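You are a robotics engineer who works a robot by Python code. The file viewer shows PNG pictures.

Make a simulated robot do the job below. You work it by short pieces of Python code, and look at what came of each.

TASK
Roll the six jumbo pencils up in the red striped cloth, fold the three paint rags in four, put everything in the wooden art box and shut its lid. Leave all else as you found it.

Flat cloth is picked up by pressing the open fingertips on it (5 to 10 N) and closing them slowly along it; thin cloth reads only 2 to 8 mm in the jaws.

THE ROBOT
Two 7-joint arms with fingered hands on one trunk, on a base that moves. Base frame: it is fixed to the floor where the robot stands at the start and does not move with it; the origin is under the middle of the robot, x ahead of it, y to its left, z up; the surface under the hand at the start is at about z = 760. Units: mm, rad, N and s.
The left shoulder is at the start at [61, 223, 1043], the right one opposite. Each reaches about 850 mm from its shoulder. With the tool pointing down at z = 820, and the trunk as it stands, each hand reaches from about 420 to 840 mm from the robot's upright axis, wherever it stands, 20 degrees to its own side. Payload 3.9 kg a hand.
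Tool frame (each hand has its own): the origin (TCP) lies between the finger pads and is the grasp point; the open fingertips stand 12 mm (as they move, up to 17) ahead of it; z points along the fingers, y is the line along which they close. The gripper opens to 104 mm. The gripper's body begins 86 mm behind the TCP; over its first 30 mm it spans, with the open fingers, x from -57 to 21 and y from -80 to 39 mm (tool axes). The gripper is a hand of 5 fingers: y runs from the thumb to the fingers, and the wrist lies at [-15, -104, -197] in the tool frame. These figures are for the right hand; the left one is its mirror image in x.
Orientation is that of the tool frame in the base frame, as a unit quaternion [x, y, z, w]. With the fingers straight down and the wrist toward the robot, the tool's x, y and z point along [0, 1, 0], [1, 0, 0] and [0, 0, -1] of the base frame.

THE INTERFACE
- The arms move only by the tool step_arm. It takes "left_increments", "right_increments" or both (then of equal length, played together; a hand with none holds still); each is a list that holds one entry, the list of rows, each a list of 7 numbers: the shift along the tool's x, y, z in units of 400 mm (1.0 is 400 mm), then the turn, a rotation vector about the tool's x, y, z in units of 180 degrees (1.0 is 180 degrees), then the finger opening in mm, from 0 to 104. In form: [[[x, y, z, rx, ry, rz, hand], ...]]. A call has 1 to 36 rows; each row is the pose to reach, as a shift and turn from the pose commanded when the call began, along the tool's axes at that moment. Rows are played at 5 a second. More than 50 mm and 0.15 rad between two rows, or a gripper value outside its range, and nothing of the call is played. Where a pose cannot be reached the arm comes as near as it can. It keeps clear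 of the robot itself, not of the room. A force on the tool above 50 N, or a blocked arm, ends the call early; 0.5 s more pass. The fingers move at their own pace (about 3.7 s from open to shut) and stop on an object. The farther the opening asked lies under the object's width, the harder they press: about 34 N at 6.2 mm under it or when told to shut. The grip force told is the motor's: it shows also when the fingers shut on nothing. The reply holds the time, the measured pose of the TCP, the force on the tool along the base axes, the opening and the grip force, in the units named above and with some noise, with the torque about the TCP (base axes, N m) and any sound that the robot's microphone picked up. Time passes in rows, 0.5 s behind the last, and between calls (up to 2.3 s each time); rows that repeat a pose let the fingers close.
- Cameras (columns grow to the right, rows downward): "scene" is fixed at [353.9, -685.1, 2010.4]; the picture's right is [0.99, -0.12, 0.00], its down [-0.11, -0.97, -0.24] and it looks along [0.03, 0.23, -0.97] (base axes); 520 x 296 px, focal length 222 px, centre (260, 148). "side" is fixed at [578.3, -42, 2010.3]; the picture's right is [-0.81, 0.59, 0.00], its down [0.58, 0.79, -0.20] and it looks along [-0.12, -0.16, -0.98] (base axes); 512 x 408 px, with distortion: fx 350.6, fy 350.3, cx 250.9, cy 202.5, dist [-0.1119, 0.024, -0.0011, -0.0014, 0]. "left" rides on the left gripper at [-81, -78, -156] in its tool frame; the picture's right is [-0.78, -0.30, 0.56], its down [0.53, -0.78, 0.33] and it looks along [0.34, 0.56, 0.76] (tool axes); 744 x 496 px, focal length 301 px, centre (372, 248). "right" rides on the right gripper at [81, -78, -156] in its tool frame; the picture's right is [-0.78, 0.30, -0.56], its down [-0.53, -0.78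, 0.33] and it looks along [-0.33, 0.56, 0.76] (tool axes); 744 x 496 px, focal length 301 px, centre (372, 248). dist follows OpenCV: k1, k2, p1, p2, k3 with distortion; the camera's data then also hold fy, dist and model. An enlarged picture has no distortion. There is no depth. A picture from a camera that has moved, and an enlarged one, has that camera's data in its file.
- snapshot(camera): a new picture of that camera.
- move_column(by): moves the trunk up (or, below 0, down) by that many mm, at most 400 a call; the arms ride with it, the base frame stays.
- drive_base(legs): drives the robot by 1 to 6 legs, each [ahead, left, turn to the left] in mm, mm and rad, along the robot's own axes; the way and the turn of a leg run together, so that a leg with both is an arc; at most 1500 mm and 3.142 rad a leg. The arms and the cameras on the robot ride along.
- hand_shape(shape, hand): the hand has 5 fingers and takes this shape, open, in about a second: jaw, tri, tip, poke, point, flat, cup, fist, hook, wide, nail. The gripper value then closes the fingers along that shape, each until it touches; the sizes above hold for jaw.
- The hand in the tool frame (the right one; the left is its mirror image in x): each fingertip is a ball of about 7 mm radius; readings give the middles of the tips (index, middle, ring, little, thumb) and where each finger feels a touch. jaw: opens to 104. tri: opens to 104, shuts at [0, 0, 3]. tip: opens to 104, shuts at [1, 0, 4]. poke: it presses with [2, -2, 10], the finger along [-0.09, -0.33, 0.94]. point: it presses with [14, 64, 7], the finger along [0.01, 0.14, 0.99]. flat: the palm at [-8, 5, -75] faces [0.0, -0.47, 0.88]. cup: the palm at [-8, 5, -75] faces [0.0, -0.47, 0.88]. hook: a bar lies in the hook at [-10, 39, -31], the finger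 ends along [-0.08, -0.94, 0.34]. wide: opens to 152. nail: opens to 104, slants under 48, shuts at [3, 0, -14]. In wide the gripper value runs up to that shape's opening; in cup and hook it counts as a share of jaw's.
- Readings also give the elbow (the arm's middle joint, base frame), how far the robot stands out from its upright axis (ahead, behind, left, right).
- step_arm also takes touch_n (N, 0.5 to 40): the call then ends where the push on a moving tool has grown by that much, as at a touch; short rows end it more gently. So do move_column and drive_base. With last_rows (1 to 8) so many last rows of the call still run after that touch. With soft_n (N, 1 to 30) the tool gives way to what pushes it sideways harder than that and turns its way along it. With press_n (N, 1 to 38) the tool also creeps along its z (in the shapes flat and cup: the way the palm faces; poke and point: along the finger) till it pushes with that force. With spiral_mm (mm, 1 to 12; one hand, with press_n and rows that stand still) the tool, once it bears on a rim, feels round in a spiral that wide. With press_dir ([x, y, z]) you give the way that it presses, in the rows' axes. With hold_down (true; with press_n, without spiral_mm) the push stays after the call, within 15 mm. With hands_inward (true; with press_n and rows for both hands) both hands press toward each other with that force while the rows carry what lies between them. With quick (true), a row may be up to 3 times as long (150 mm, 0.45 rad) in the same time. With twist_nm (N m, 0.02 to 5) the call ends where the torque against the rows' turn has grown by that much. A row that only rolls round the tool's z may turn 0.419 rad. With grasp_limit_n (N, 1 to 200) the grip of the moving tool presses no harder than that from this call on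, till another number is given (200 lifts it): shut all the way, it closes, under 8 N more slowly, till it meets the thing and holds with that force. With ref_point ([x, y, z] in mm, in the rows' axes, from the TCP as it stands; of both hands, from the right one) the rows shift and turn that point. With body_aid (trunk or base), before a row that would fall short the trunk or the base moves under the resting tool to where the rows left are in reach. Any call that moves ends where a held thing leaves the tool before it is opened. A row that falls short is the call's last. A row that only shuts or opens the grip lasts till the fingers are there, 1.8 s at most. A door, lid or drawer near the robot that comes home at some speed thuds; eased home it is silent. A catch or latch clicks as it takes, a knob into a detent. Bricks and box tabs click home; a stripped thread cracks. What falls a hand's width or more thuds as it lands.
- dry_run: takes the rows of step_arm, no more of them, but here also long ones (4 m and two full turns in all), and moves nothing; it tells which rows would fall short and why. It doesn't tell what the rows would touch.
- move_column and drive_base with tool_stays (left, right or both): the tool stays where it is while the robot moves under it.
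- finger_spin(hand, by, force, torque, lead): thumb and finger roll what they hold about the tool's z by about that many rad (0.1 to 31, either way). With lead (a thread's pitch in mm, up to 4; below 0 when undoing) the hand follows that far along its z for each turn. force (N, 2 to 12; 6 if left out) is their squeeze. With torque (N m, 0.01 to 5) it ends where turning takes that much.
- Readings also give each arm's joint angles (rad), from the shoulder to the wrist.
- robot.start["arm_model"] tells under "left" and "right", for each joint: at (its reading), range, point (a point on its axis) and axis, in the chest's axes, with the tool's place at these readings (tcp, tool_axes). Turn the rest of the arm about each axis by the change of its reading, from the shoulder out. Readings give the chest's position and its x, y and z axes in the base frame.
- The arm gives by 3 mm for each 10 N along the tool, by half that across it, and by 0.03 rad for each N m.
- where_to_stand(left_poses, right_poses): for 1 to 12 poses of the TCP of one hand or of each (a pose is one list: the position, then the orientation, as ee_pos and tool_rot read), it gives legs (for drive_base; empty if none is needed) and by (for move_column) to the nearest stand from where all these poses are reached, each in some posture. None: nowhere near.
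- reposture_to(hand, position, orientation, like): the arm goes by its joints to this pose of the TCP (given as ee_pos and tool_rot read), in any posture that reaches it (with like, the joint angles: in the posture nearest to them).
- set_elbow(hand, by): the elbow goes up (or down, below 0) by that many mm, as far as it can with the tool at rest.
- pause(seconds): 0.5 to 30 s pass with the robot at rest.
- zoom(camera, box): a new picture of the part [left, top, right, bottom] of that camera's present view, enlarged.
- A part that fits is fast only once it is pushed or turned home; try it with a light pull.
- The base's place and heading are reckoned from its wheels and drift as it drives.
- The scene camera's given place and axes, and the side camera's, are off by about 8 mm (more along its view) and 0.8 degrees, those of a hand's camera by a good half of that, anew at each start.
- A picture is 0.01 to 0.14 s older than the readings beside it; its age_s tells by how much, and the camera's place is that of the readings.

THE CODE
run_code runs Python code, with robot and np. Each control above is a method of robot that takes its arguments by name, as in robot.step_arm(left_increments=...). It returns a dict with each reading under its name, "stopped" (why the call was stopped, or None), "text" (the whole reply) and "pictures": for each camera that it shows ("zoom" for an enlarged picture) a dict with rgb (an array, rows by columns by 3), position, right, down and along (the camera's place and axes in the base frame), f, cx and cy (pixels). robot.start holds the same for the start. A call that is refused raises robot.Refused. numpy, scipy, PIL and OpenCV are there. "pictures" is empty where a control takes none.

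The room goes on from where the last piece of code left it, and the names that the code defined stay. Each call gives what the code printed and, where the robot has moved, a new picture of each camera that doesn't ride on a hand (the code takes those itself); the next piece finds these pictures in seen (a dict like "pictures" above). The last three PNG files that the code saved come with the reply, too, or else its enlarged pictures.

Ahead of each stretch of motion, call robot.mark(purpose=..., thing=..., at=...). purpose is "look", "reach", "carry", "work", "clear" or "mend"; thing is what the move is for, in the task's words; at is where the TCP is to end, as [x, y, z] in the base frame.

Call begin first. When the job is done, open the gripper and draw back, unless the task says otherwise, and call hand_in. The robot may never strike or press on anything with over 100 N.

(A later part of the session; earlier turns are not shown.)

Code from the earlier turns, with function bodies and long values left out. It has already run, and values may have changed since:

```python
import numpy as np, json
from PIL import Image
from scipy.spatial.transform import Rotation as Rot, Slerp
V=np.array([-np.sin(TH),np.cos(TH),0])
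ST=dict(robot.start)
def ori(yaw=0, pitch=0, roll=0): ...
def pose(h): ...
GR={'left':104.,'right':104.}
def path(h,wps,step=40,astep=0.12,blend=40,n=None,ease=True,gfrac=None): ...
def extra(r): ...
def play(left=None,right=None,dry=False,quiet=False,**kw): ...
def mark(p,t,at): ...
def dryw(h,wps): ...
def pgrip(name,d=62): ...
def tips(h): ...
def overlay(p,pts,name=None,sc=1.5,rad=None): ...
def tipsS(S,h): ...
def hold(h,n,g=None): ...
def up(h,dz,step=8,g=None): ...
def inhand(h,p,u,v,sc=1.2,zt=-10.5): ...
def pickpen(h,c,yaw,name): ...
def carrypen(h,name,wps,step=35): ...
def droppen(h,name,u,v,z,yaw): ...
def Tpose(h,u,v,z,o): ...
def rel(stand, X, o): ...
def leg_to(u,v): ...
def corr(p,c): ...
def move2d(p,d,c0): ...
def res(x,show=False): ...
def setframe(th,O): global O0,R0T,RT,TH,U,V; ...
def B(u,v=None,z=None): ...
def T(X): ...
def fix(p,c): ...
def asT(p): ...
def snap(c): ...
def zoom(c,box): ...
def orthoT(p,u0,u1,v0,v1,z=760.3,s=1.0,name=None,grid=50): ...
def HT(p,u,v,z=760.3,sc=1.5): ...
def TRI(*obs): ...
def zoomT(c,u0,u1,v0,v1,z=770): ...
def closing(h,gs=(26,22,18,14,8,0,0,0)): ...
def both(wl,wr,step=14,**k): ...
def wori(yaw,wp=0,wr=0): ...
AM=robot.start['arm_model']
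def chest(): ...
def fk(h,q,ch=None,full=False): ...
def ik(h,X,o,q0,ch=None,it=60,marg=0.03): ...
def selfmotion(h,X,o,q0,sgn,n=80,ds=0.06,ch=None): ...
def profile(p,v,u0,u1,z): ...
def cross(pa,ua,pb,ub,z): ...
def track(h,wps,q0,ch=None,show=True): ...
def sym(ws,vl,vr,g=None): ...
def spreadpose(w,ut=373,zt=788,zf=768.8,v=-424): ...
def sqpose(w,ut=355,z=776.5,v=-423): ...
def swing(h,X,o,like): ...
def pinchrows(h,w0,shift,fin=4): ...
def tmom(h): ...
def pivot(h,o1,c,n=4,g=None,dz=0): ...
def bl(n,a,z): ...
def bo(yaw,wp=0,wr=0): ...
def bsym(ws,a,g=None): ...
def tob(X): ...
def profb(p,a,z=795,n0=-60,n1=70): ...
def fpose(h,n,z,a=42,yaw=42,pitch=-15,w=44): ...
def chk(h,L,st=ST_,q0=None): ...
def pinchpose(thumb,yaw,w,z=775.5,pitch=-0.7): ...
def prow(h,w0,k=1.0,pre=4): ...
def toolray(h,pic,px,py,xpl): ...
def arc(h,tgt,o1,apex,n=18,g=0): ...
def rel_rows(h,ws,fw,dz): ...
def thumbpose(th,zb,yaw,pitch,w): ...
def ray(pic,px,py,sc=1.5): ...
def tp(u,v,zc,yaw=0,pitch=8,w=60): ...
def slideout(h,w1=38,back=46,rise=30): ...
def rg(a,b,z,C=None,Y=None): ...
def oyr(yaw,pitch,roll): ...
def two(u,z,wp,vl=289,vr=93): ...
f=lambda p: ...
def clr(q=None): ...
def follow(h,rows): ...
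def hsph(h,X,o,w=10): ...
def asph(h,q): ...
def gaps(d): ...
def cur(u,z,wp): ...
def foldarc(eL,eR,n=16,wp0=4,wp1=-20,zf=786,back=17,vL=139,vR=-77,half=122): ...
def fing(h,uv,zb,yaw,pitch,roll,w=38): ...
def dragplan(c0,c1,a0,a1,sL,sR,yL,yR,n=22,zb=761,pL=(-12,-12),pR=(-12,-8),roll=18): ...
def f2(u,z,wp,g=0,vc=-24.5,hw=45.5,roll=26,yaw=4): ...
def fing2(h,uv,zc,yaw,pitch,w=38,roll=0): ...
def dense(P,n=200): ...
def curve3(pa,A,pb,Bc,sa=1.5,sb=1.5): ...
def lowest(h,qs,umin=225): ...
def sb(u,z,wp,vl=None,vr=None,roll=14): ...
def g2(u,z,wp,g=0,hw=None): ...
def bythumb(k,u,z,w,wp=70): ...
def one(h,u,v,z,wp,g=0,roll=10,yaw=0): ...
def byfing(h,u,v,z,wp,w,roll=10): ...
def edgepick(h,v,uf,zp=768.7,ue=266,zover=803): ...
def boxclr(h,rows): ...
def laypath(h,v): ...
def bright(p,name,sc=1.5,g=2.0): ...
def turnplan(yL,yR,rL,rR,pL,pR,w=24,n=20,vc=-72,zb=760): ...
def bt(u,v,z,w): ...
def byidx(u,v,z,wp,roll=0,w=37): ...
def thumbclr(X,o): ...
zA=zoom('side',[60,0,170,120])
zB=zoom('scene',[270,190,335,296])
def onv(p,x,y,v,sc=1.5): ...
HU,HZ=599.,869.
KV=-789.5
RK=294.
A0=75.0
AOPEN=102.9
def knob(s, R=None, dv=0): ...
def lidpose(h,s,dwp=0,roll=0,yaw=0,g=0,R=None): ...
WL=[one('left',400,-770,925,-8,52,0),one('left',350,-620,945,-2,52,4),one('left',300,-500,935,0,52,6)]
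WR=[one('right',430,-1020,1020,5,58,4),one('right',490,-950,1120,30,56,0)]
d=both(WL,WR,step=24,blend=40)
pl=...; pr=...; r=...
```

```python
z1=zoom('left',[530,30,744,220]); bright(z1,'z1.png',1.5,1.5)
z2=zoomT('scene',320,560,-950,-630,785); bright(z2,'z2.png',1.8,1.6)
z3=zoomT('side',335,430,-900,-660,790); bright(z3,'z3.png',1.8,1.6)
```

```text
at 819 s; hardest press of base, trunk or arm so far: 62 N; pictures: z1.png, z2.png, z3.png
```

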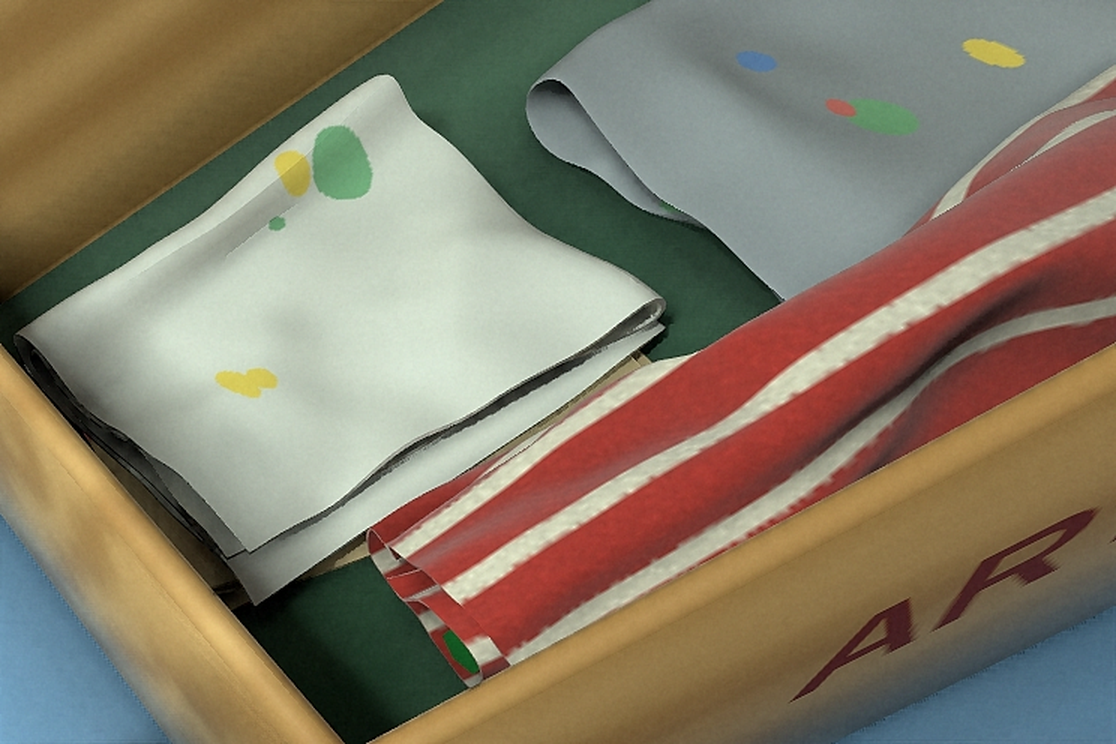

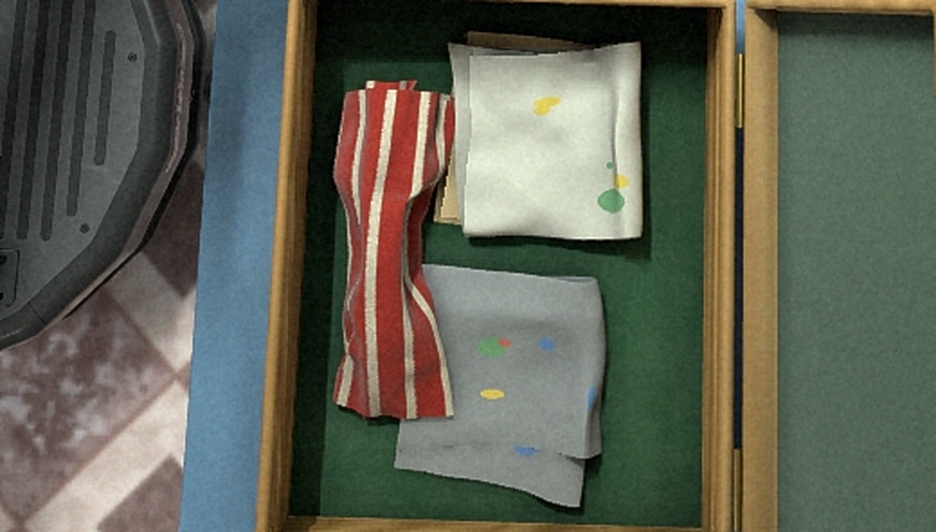

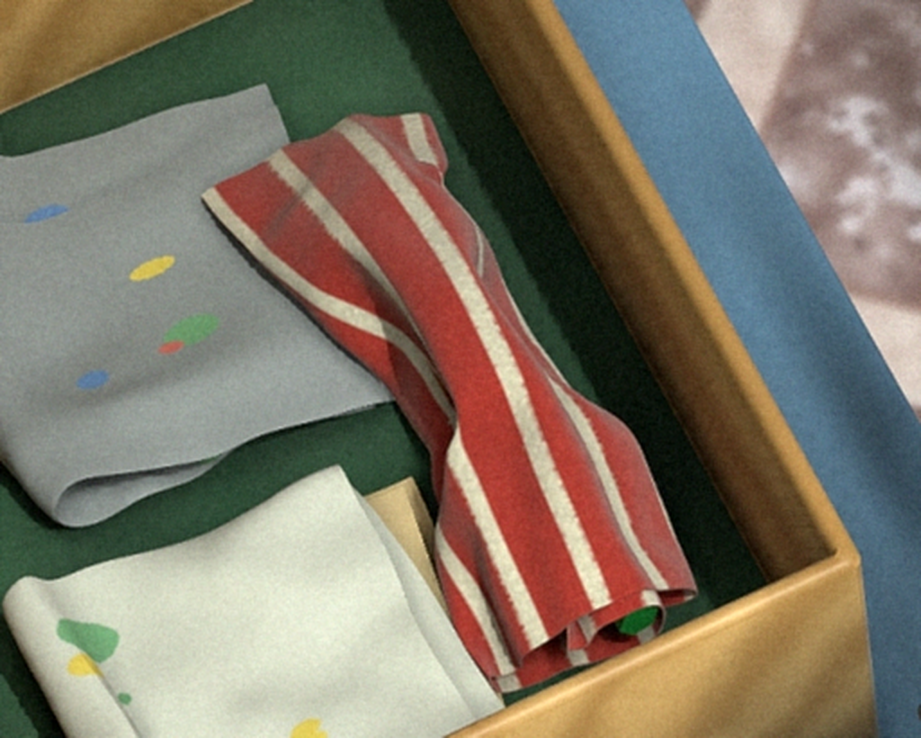

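```python
s0=robot.start['pictures']['side']['rgb']; s1=snap('side')['rgb']
c0=robot.start['pictures']['scene']['rgb']; c1=snap('scene')['rgb']
Image.fromarray(np.hstack([s0,robot.snapshot(camera='side')['pictures']['side']['rgb']])).resize((1536,612),Image.LANCZOS).save('cmp1.png')
Image.fromarray(np.vstack([c0,c1])).resize((1040,1184),Image.LANCZOS).save('cmp2.png')
zk=zoom('right',[215,30,305,110]); bright(zk,'zk.png',1.5,1.4)
```

```text
at 819 s; hardest press of base, trunk or arm so far: 62 N; pictures: cmp1.png, cmp2.png, zk.png
```

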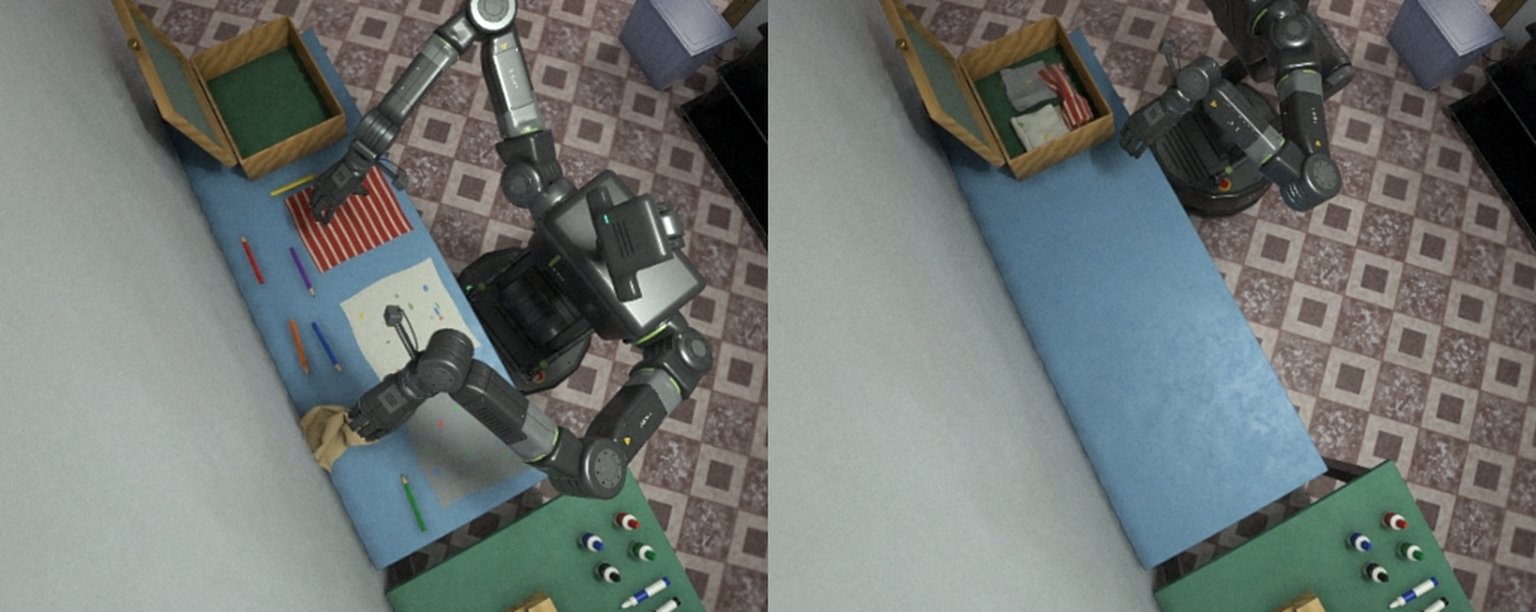

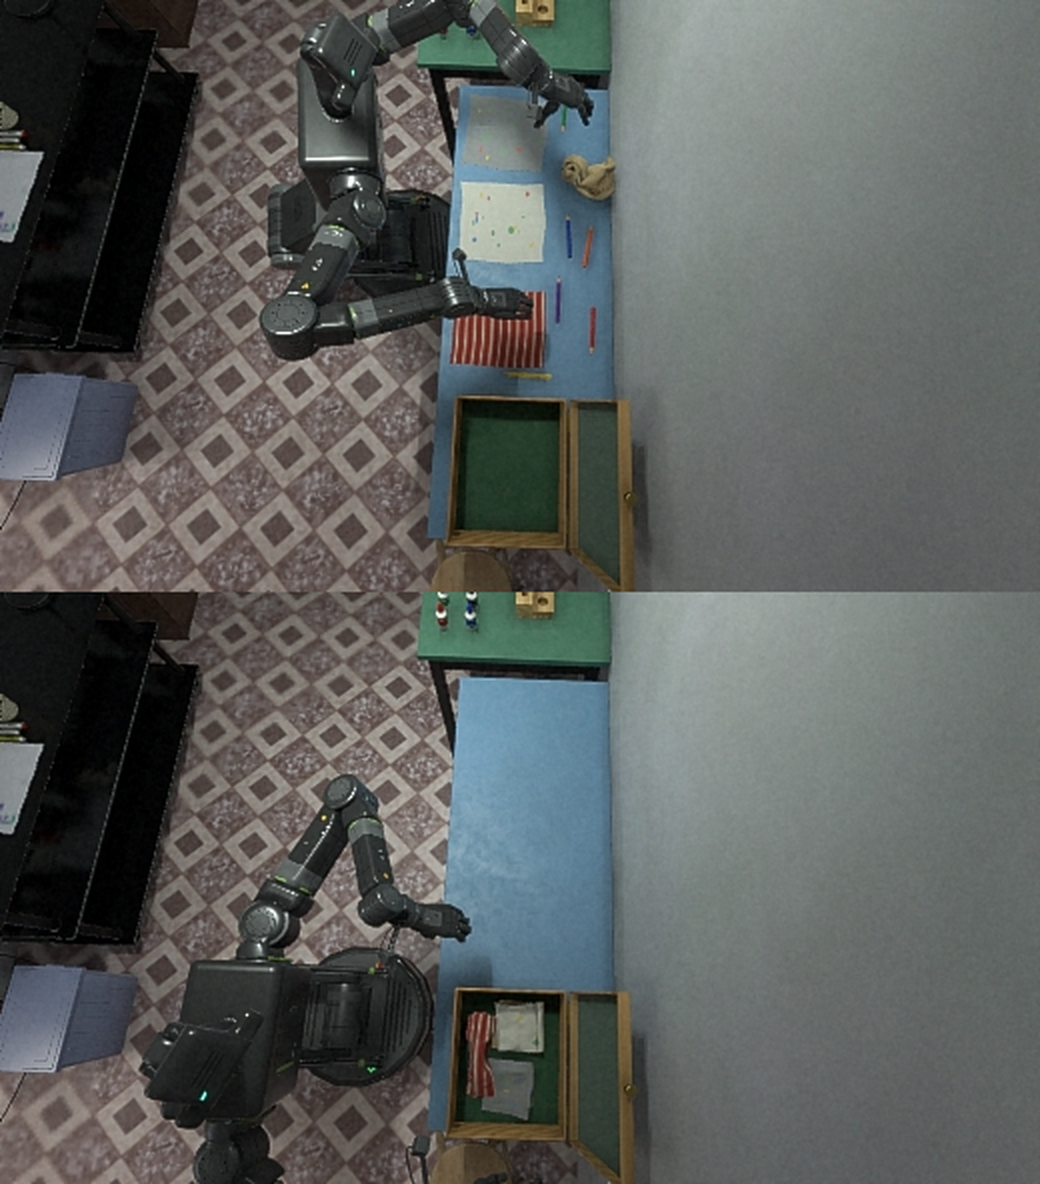

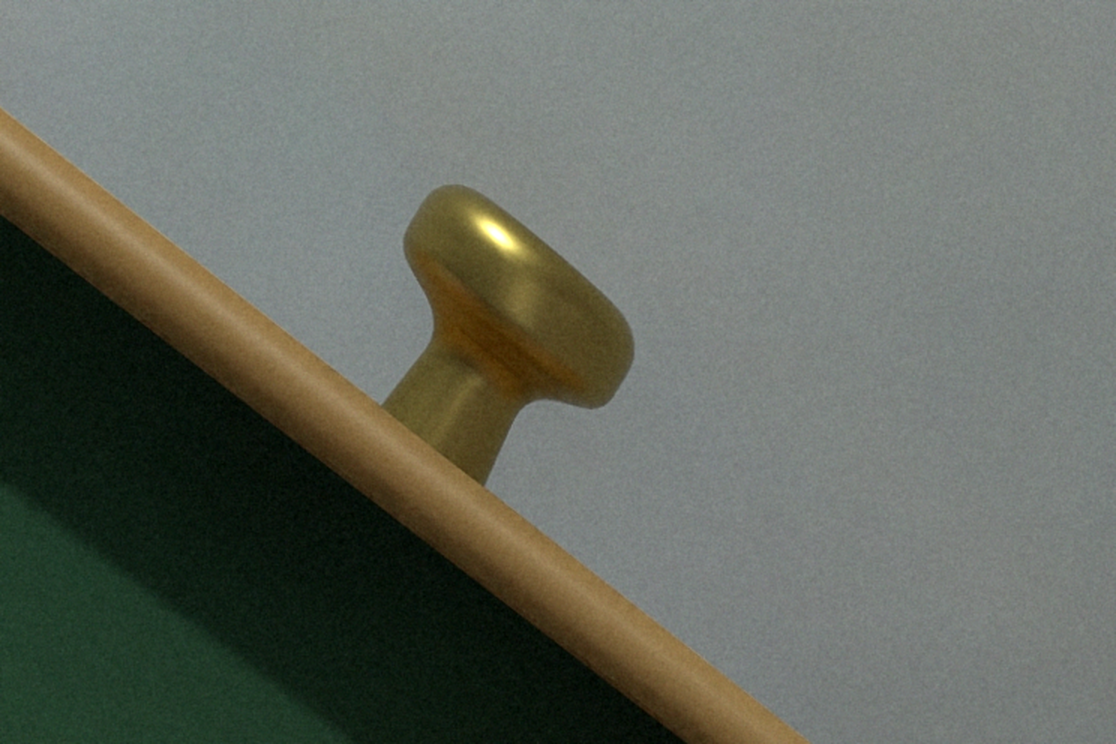

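```python
print('knob top',TRI((zk,542,256,1.5),(zA,255,157,1.5)),TRI((zk,542,256,1.5),(zB,446,248,1.5)))
print('knob head centre',TRI((zk,519,296,1.5),(zA,257,160,1.5)),TRI((zk,519,296,1.5),(zB,445,248,1.5)))
print('lid top right corner',onv(pr,578,284,-956),'lid bottom right',onv(pr,375,547,-956),'box FR',onv(pr,368,560,-956))
print('knob by v',onv(zk,519,296,-789.5),onv(zk,542,256,-789.5),'head ends',onv(zk,420,205,-779),onv(zk,620,390,-800))
print('hinge',TRI((pr,307,526,1.5),(zA,469,267,1.5)))
print('box NL',HT(pl,820,343,867),'FL',HT(pl,610,94,867))
print(ST['right_fingertips'])
```

```text
knob top (array([ 675.9, -785.7, 1163.9]), [0.1568701127349323, 0.15687011273505788]) (array([ 673.2, -787.6, 1164.8]), [1.2004607737388515, 1.2004607737386404])
knob head centre (array([ 675.8, -786.1, 1160.1]), [0.5406019649411207, 0.5406019649415786]) (array([ 673.2, -788. , 1160.6]), [1.695843152327117, 1.6958431523269168])
lid top right corner [ 669.2 -956.  1142.5] lid bottom right [ 612.3 -956.   865.1] box FR [ 603.1 -956.   858.7]
knob by v [ 660.  -789.5 1162.4] [ 660.5 -789.5 1166.5] head ends [ 660.  -779.  1163.1] [ 662.7 -800.  1161.1]
hinge (array([ 597.7, -897.4,  875.2]), [0.051259264866763375, 0.051259264866748644])
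box NL [ 322.6 -620.3  867. ] FL [ 598.3 -620.1  867. ]
[[8.8, 34.8, 3.8], [-8.5, 34.6, 4.0], [-24.7, -6.7, -54.9], [-36.0, -8.0, -61.9], [0.0, -36.0, 2.5]]
at 819 s; hardest press of base, trunk or arm so far: 62 N; pictures: none, as the robot has not moved
```

```python
HU,HZ,KV=598.5,872.,-787.5; NR=-3.0   # rim plane lies 3 mm under the hinge axis
def lidpt(al,rho,n):
    a=np.radians(al); n=n+NR
    return B(HU-rho*np.cos(a)+n*np.sin(a),KV,HZ+rho*np.sin(a)+n*np.cos(a))
def lidco(al,X):
    a=np.radians(al); P=T(X); d=np.array([P[0]-HU,P[2]-HZ])
    return round(float(d@[-np.cos(a),np.sin(a)]),1),round(float(d@[np.sin(a),np.cos(a)]-NR),1)
def lf(al,rho,n,wp,w):
    o=ori(0,wp,0); return (lidpt(al,rho,n)-o.apply([0,w/2+7,3.9]),o,w)
def lt(al,rho,n,wp,w):
    o=ori(0,wp,0); return (lidpt(al,rho,n)-o.apply([0,-(w/2+8),2.5]),o,w)
AO=103.6
print('knob',lidco(AO,B(675,-787,1160)),'rim corner',lidco(AO,B(661,-787,1139)),'outer',lidco(AO,B(685,-787,1133.5)))
APP=[(B(585,-835,1172),ori(0,38,0),58),lf(AO,338,30,38,60),lf(AO,305,50,33,60),lf(AO,262,48,25,58)]
P1=[lf(AO,262,40,25,54),lf(90,262,37,24,44),lf(80,262,35,25,36)]
P2=[lt(65,256,-7,30,34),lt(55,258,-7,35,34),lt(45,260,-7,40,34),lt(32,261,-7,48,34),lt(20,262,-7,55,34),lt(12,262,-7,61,34),lt(5,263,-7,66,34)]
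P3=[lt(4,286,-7,67,34),lt(-1.5,286,-7,67,34)]
for X,o,w in APP+P1+P2+P3: print(np.round(T(X)),np.round(T(X+o.apply([0,w/2+7,3.9]))),np.round(T(X+o.apply([0,-w/2-8,2.5]))))
rows=path('right',APP+P1+P2+P3,step=26,astep=0.14,blend=10); print(len(rows))
r=play(right=rows,dry=True)
qs=track('right',[(X,o) for X,o,_ in APP+P1+P2+P3],ST['right_joint angles'])
```

```text
knob (297.9, 9.6) rim corner (274.2, 1.0) outer (274.5, 25.6)
[ 585. -835. 1172.] [ 616. -835. 1191.] [ 557. -835. 1147.]
[ 673. -788. 1174.] [ 704. -788. 1194.] [ 644. -787. 1149.]
[ 683. -788. 1141.] [ 716. -788. 1157.] [ 652. -788. 1118.]
[ 670. -787. 1104.] [ 704. -788. 1116.] [ 637. -787. 1086.]
[ 664. -788. 1107.] [ 696. -788. 1118.] [ 633. -788. 1090.]
[ 604. -787. 1126.] [ 632. -788. 1134.] [ 578. -788. 1111.]
[ 560. -788. 1129.] [ 585. -788. 1136.] [ 538. -787. 1115.]
[ 502. -788. 1114.] [ 524. -788. 1123.] [ 481. -788. 1100.]
[ 461. -788. 1094.] [ 483. -787. 1105.] [ 442. -788. 1078.]
[ 425. -788. 1067.] [ 446. -788. 1079.] [ 408. -788. 1049.]
[ 387. -788. 1022.] [ 406. -788. 1037.] [ 372. -788. 1002.]
[ 361. -787.  974.] [ 378. -787.  992.] [ 349. -788.  952.]
[ 350. -787.  940.] [ 365. -787.  959.] [ 340. -788.  917.]
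[ 344. -788.  909.] [ 357. -788.  929.] [ 336. -788.  885.]
[ 320. -788.  906.] [ 333. -788.  927.] [ 312. -788.  882.]
[ 320. -788.  879.] [ 333. -788.  899.] [ 313. -788.  855.]
34
DRY every row is in reach
right fingertips at the last pose, as now bent (base frame): [[223.0, -818.0, 909.0], [220.0, -835.0, 909.0], [148.0, -841.0, 893.0], [139.0, -851.0, 895.0], [193.0, -822.0, 844.0]]
   right [1.91, 0.43, -1.11, 1.42, 0.6, -1.29, 0.88] err 0 0.0 elbow [  236.9 -1064.3  1104.8] wrist [ 381.2 -850.  1263.1]
   right [1.97, 0.12, -1.12, 0.83, 0.57, -1.03, 0.75] err 0 0.0 elbow [ 254.9 -964.8 1124.9] wrist [ 468.8 -802.5 1265.5]
   right [1.95, 0.07, -1.11, 0.72, 0.62, -1.02, 0.68] err 0 0.0 elbow [ 256.8 -950.  1119.6] wrist [ 487.7 -802.5 1249. ]
   right [1.93, 0.07, -1.11, 0.72, 0.71, -1.11, 0.64] err 0 0.0 elbow [ 258.1 -949.7 1113.7] wrist [ 491.5 -802.5 1239. ]
   right [1.93, 0.09, -1.12, 0.76, 0.71, -1.14, 0.66] err 0 0.0 elbow [ 257.9 -956.3 1113.7] wrist [ 485.5 -802.5 1241.7]
   right [1.95, 0.23, -1.15, 1.11, 0.75, -1.34, 0.8] err 0 0.0 elbow [  252.2 -1001.1  1117.8] wrist [ 428.8 -802.5 1263.5]
   right [1.97, 0.33, -1.2, 1.36, 0.79, -1.43, 0.93] err 0 0.0 elbow [  243.4 -1033.   1123.5] wrist [ 382.1 -802.6 1263.1]
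   right [2.0, 0.46, -1.29, 1.71, 0.75, -1.5, 1.17] err 0 0.0 elbow [  227.9 -1073.3  1126.4] wrist [ 312.6 -802.6 1233. ]
   right [2.03, 0.53, -1.39, 1.96, 0.68, -1.55, 1.35] err 0 0.0 elbow [  216.6 -1094.7  1129.4] wrist [ 262.6 -802.6 1195.6]
   right [2.05, 0.57, -1.51, 2.16, 0.56, -1.62, 1.54] err 0 0.0 elbow [  210.2 -1104.9  1131.5] wrist [ 218.3 -802.6 1150.7]
   right [2.05, 0.55, -1.73, 2.37, 0.31, -1.77, 1.78] err 0 0.0 elbow [  215.3 -1097.6  1128.4] wrist [ 170.3 -802.5 1076.4]
   right [1.44, 0.53, -1.49, 2.45, -0.31, -1.89, 1.4] err 0 0.0 elbow [  217.2 -1092.4   959.5] wrist [ 139.7 -802.5 1001.7]
   right [0.86, 0.47, -1.21, 2.43, -0.8, -1.58, 1.1] err 0 0.0 elbow [  132.6 -1078.1   818.1] wrist [ 126.9 -802.5  944. ]
   right [0.57, 0.45, -1.1, 2.36, -1.07, -1.32, 1.13] err 0 0.0 elbow [   61.7 -1072.9   770.4] wrist [ 120.8 -802.5  893.6]
   right [0.41, 0.41, -1.05, 2.4, -1.18, -1.22, 1.09] err 0 0.0 elbow [   17.2 -1060.1   748.9] wrist [  97.6 -802.5  886.9]
   right [0.31, 0.41, -1.0, 2.34, -1.27, -1.13, 1.17] err 0 0.0 elbow [  -11.9 -1059.7   742.4] wrist [  98.  -802.5  859.4]
at 819 s; hardest press of base, trunk or arm so far: 62 N; pictures: scene, side
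```

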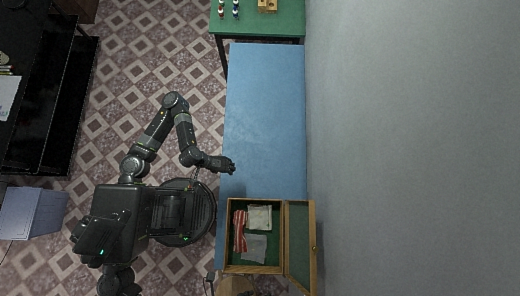

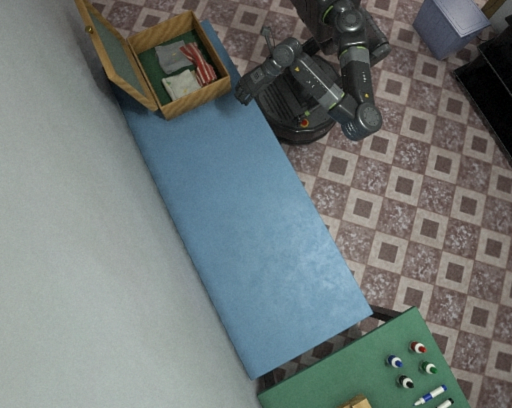

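```python
APP=[(B(585,-835,1172),ori(0,38,0),58),lf(AO,338,30,38,60),lf(AO,305,45,33,60),lf(AO,264,47,26,58)]
ra=path('right',APP[:2],step=22,blend=30,ease=False)
old=(ST['right_ee_pos'],GR['right'])
rows=path('right',APP,step=14,blend=18)
for X,o,w in rows[-10:]: print(lidco(AO,X+o.apply([0,w/2+7,3.9])),lidco(AO,X+o.apply([0,-w/2-8,2.5])),round(T(X)[1]))
r=play(right=rows,dry=True)
if 'every row' in r['text']:
    mark('reach','lid of the wooden art box',APP[-1][0])
    r=play(right=rows)
    pr=snap('right'); bright(pr,'r.png',1.5,1.5)
    zA=zoom('side',[50,0,150,100]); bright(zA,'zA.png',1.5,1.3)
    zB=zoom('scene',[285,220,345,280]); bright(zB,'zB.png',1.5,1.4)
```

```text
(327.9, -6.1) (270.7, -53.3) -808
(331.2, 5.7) (273.8, -41.6) -801
(334.5, 17.5) (276.8, -30.0) -794
(333.4, 27.6) (275.5, -20.0) -790
(324.7, 35.9) (268.5, -13.8) -788
(311.0, 41.6) (256.7, -10.1) -788
(296.4, 45.0) (244.5, -8.6) -788
(281.0, 46.2) (232.2, -9.1) -788
(269.4, 46.8) (222.9, -9.8) -788
(264.0, 47.0) (218.5, -10.1) -787
DRY every row is in reach
right fingertips at the last pose, as now bent (base frame): [[583.0, -871.0, 1118.0], [580.0, -888.0, 1118.0], [515.0, -895.0, 1153.0], [509.0, -905.0, 1159.0], [518.0, -870.0, 1088.0]]
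  | right_touch: [[8.1, 38.3, -34.9], -, [-27.5, 10.2, -29.8], -, -] / right joints allow a turn about the tool's z of: [0.524, -0.698] / hardest press of base, trunk or arm so far: 62 N / stops so far: 1
right T [ 668.  -786.2 1114.3] F [ 1.2 -1.3 12.5] w 58.4 gf 0.1 q [1.94, 0.08, -1.12, 0.74, 0.69, -1.11, 0.65]
at 824 s; hardest press of base, trunk or arm so far: 62 N; pictures: scene, side, r.png, zA.png, zB.png
```

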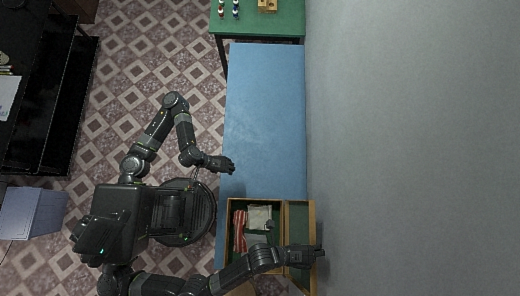

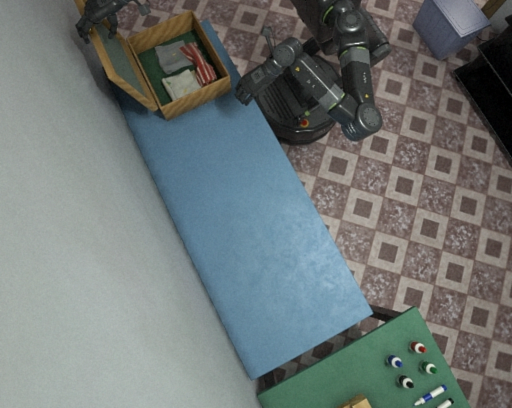

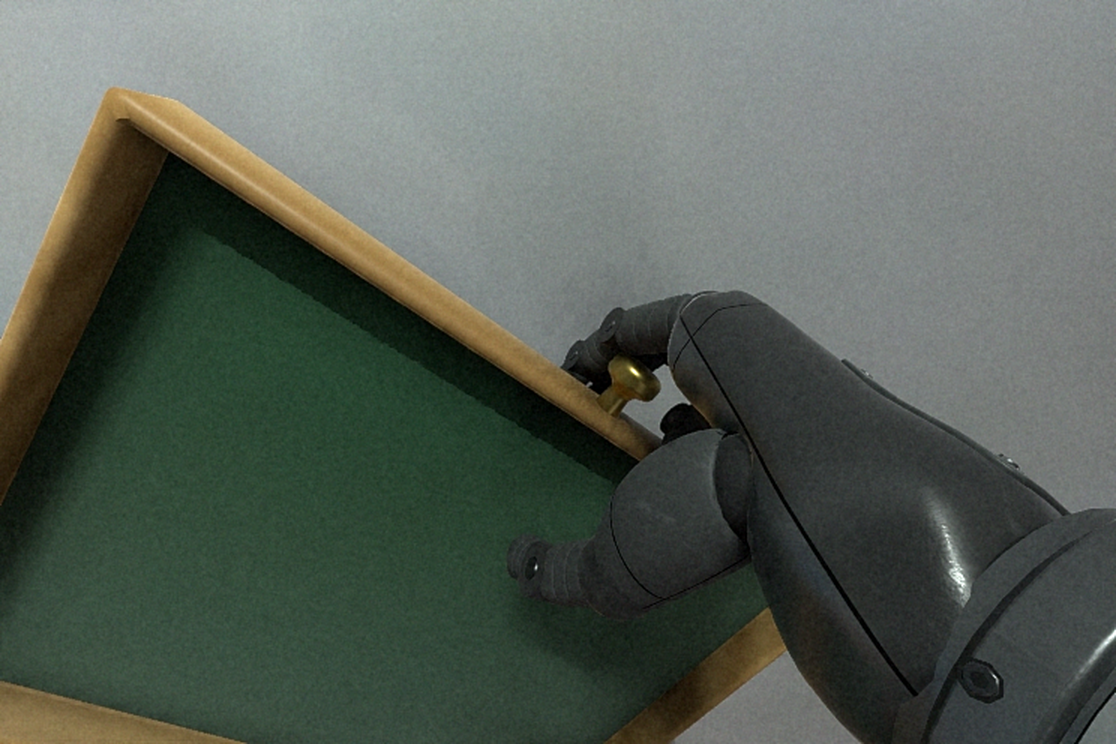

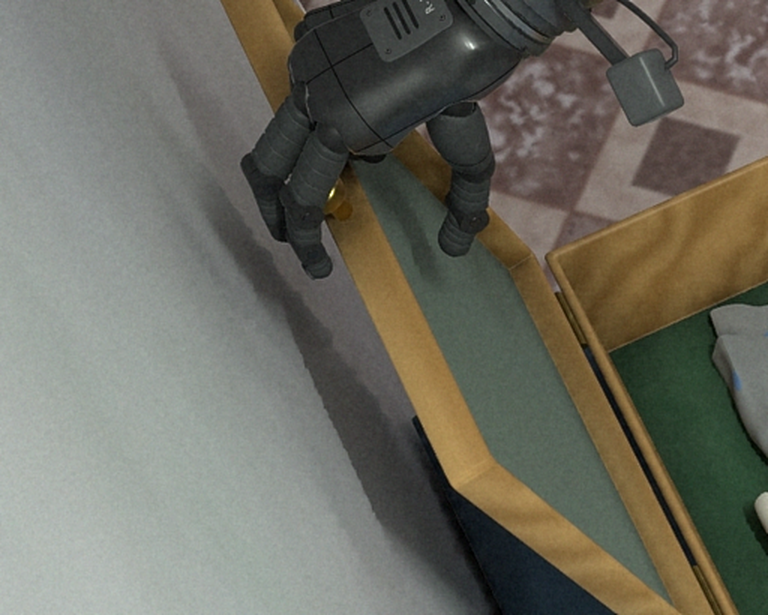

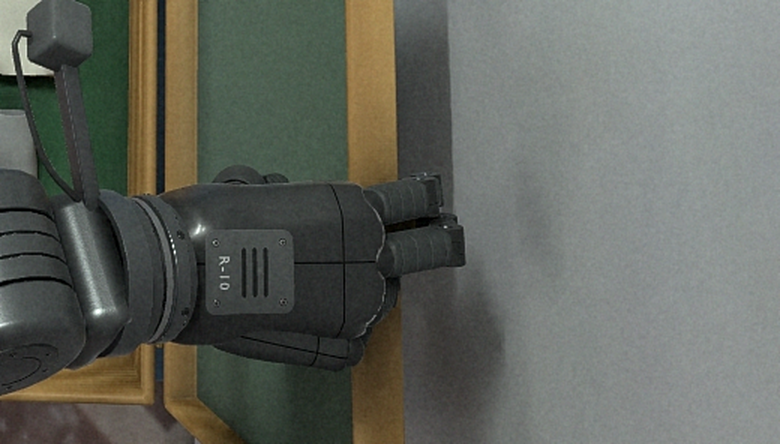

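```python
P1=[lf(102.5,270,46,26,57),lf(98,269,43,24,52),lf(90,266,38,24,45),lf(80,263,35,25,38),lt(68,256,-8,29,35)]
rows=path('right',P1,step=10,blend=10); print(len(rows))
r=play(right=rows,dry=True)
if 'every row' in r['text']:
    mark('work','lid of the wooden art box',P1[-1][0])
    r=play(right=rows)
    pr=snap('right'); bright(pr,'r.png',1.5,1.5)
    zA=zoom('side',[70,0,240,130]); bright(zA,'zA.png',1.5,1.3)
    pl=snap('left'); bright(pl,'l.png',1.5,1.3)
```

```text
18
DRY every row is in reach
right fingertips at the last pose, as now bent (base frame): [[431.0, -849.0, 1127.0], [429.0, -867.0, 1127.0], [360.0, -873.0, 1159.0], [354.0, -884.0, 1163.0], [365.0, -848.0, 1093.0]]
  | right_touch: [-, -, -, -, [-0.1, -24.7, -18.0]] / right joints allow a turn about the tool's z of: [1.92, -2.269] / hardest press of base, trunk or arm so far: 62 N / stops so far: 1
right T [ 514.1 -788.1 1114. ] F [ 0.2 -1.3  0.1] w 34.2 gf 0.0 q [1.88, 0.4, -1.12, 1.65, 0.67, -1.57, 1.04]
at 829 s; hardest press of base, trunk or arm so far: 62 N; pictures: scene, side, r.png, zA.png, l.png
```

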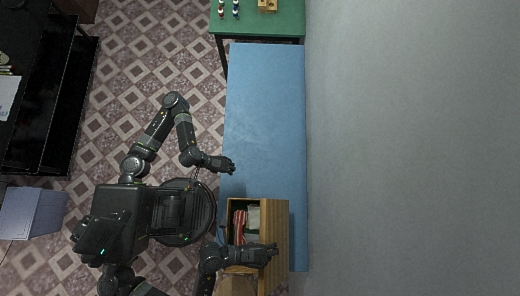

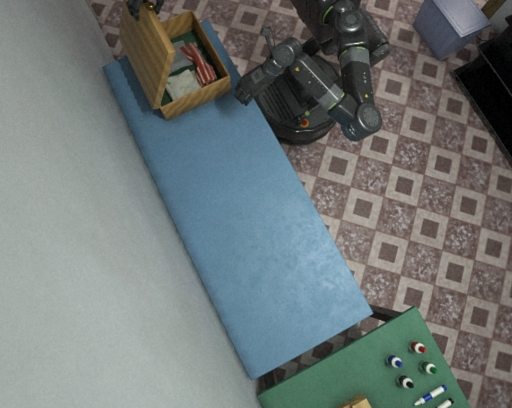

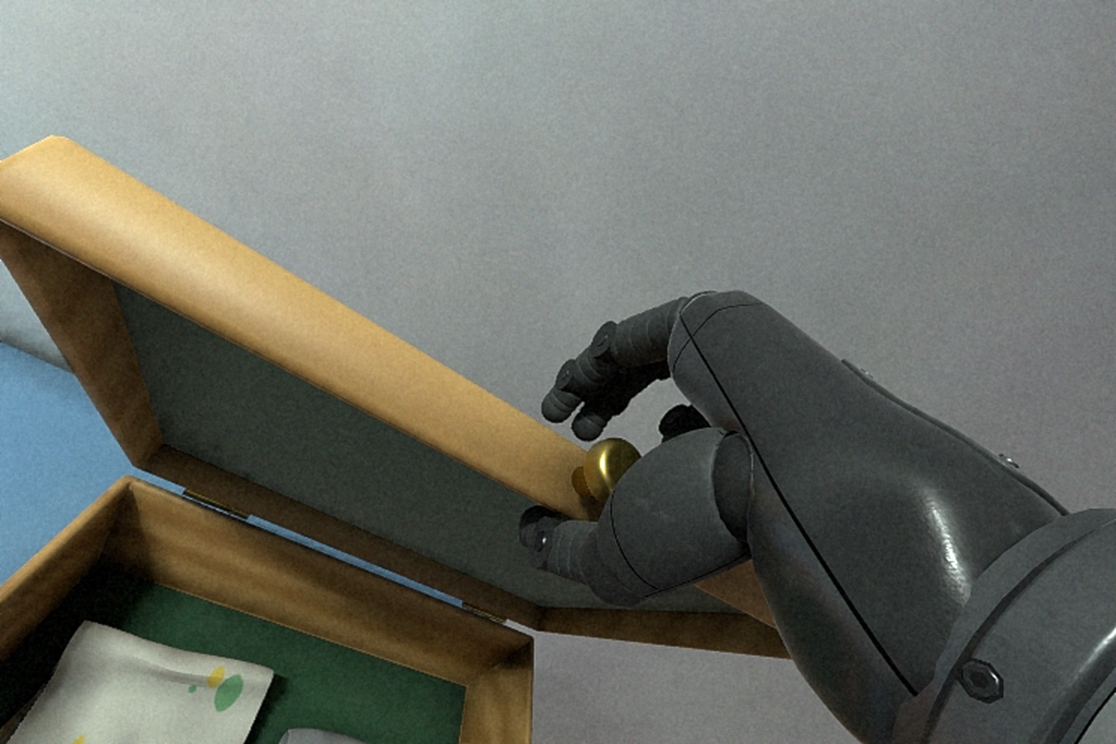

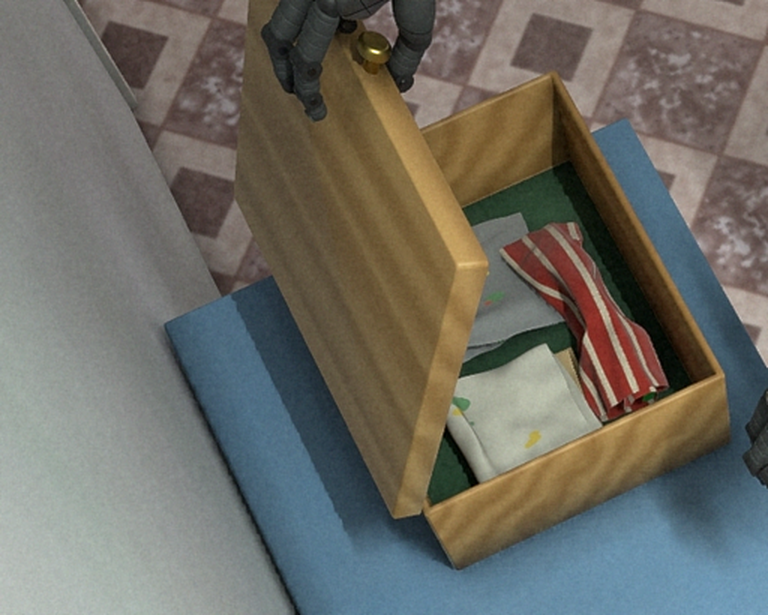

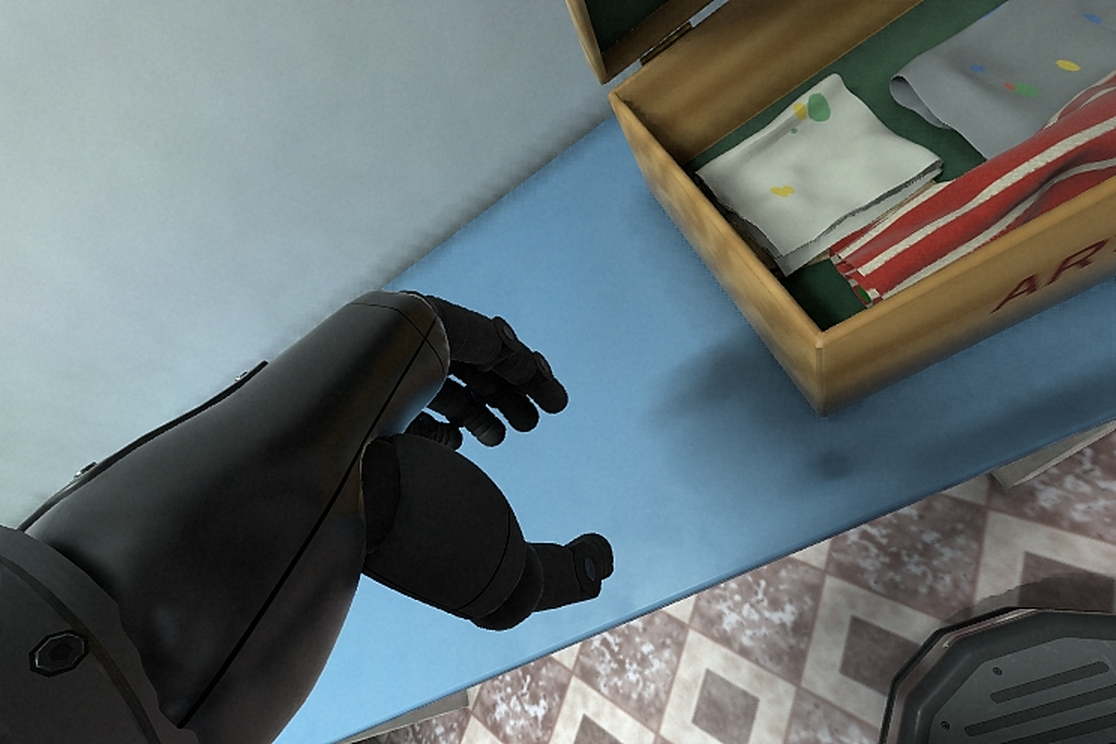

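```python
p,o=pose('right'); print(lidco(66,p+o.apply([-0.1,-24.7,-18])))
P2=[lt(55,257,-7,35,35),lt(45,259,-7,40,35),lt(38,260,-7,44,35),lt(32,260,-7,48,35),lt(26,261,-7,52,35),lt(20,261,-7,56,35),lt(13,262,-7,61,35),lt(6,262,-7,66,35)]
rows=path('right',P2,step=12,astep=0.08,blend=12); print(len(rows))
d=dict(right=rows,left=hold('left',len(rows))); print(min(gaps(d)))
r=play(right=rows,dry=True)
if 'every row' in r['text'] and min(gaps(d))>20:
    mark('work','lid of the wooden art box',P2[-1][0])
    r=play(right=rows)
    zr=zoom('right',[230,200,530,440]); bright(zr,'zr.png',1.5,1.8)
    zA=zoom('side',[110,0,270,130]); bright(zA,'zA.png',1.5,1.3)
    pl=snap('left'); bright(pl,'l.png',1.5,1.5)
```

```text
(271.4, -1.7)
25
90
DRY every row is in reach
right fingertips at the last pose, as now bent (base frame): [[244.0, -821.0, 933.0], [241.0, -839.0, 934.0], [173.0, -845.0, 929.0], [164.0, -856.0, 930.0], [221.0, -827.0, 888.0]]
  | right_touch: [-, -, -, -, [-0.4, -21.8, -7.8]] / right joints allow a turn about the tool's z of: [1.571, -3.84] / hardest press of base, trunk or arm so far: 62 N / stops so far: 1
right T [ 345.6 -787.9  912.4] F [ 1.5 -2.6 -0.2] w 34.4 gf 0.2 q [1.28, 0.54, -1.77, 2.37, -0.83, -1.86, 1.51]
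at 834 s; hardest press of base, trunk or arm so far: 62 N; pictures: scene, side, zr.png, zA.png, l.png
```

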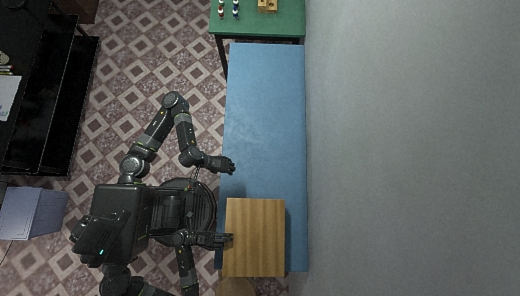

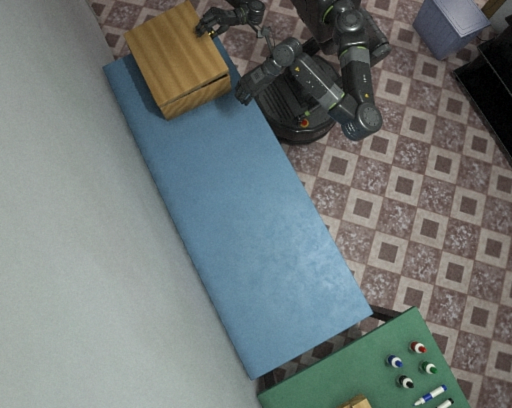

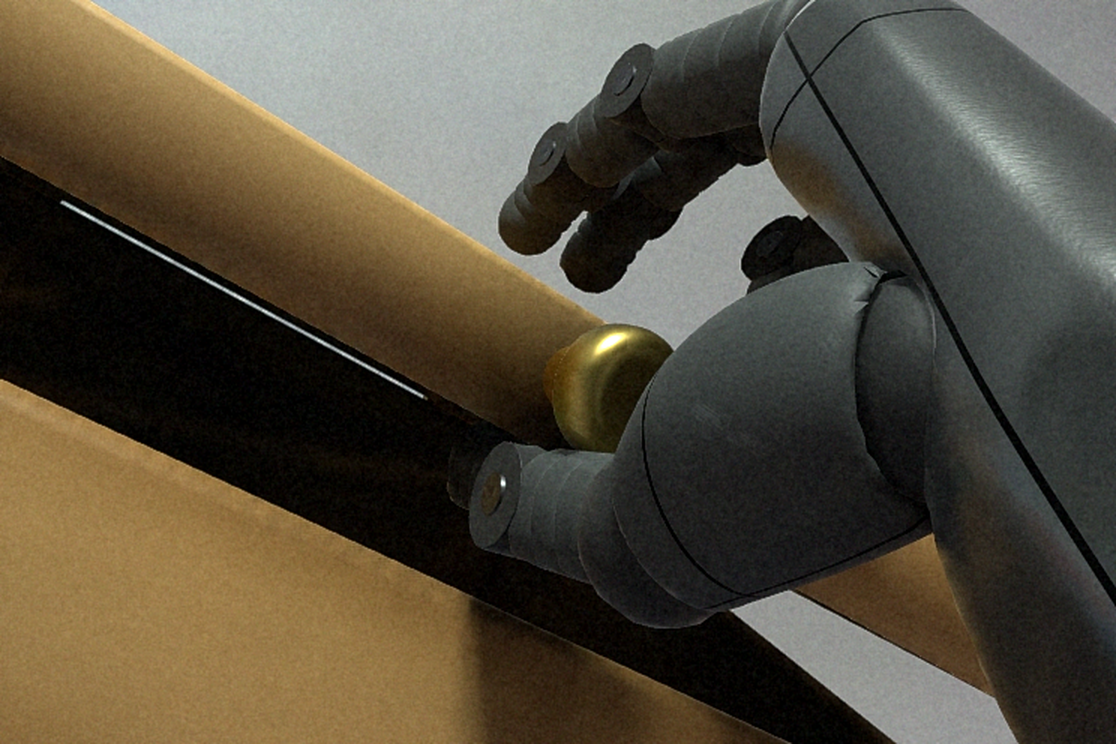

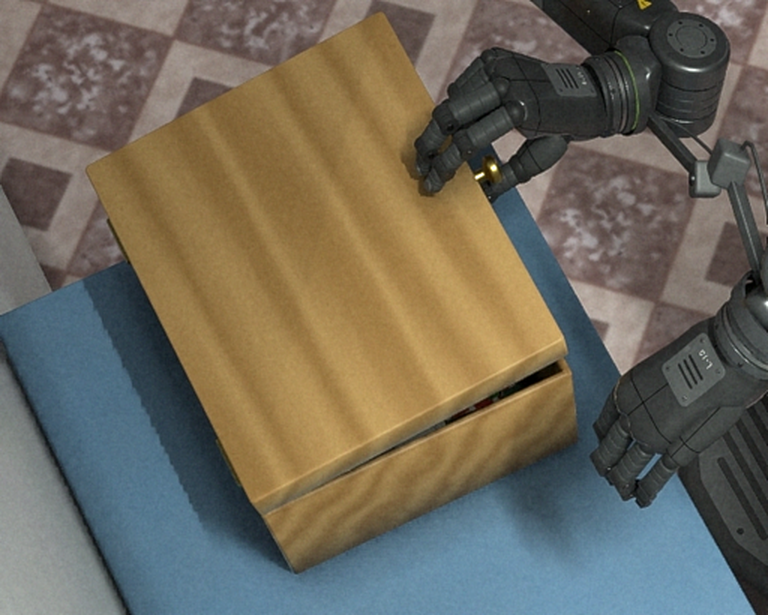

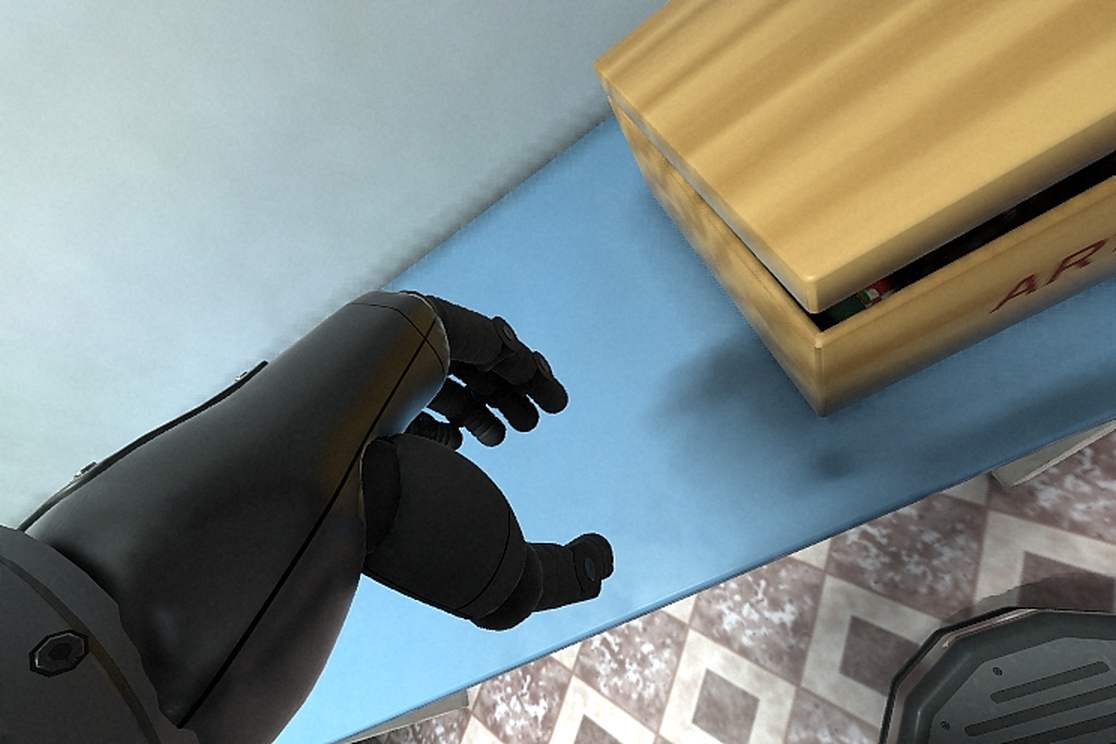

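```python
zB=zoom('scene',[205,215,255,265]); bright(zB,'zB.png',1.5,1.5)
z2=zoom('side',[200,25,230,49]); bright(z2,'z2.png',1.5,1.5)
print('knob',TRI((zr,618,388,1.5),(zA,491,170,1.5)))
print('thumb IP',TRI((zr,492,490,1.5),(zA,500,186,1.5)))
print([T(t) for t in tips('right')])
```

```text
knob (array([ 304.3, -785.3,  910.5]), [0.010999205717595035, 0.01099920571775524])
thumb IP (array([ 301.8, -777.3,  891.1]), [4.799835796307749, 4.799835796307949])
[array([ 359.4, -778.9,  932.7]), array([ 359.4, -796.5,  933.3]), array([ 292.8, -813.1,  927.8]), array([ 286.6, -824.9,  930. ]), array([ 338.3, -787.7,  888.3])]
at 834 s; hardest press of base, trunk or arm so far: 62 N; pictures: zB.png, z2.png
```

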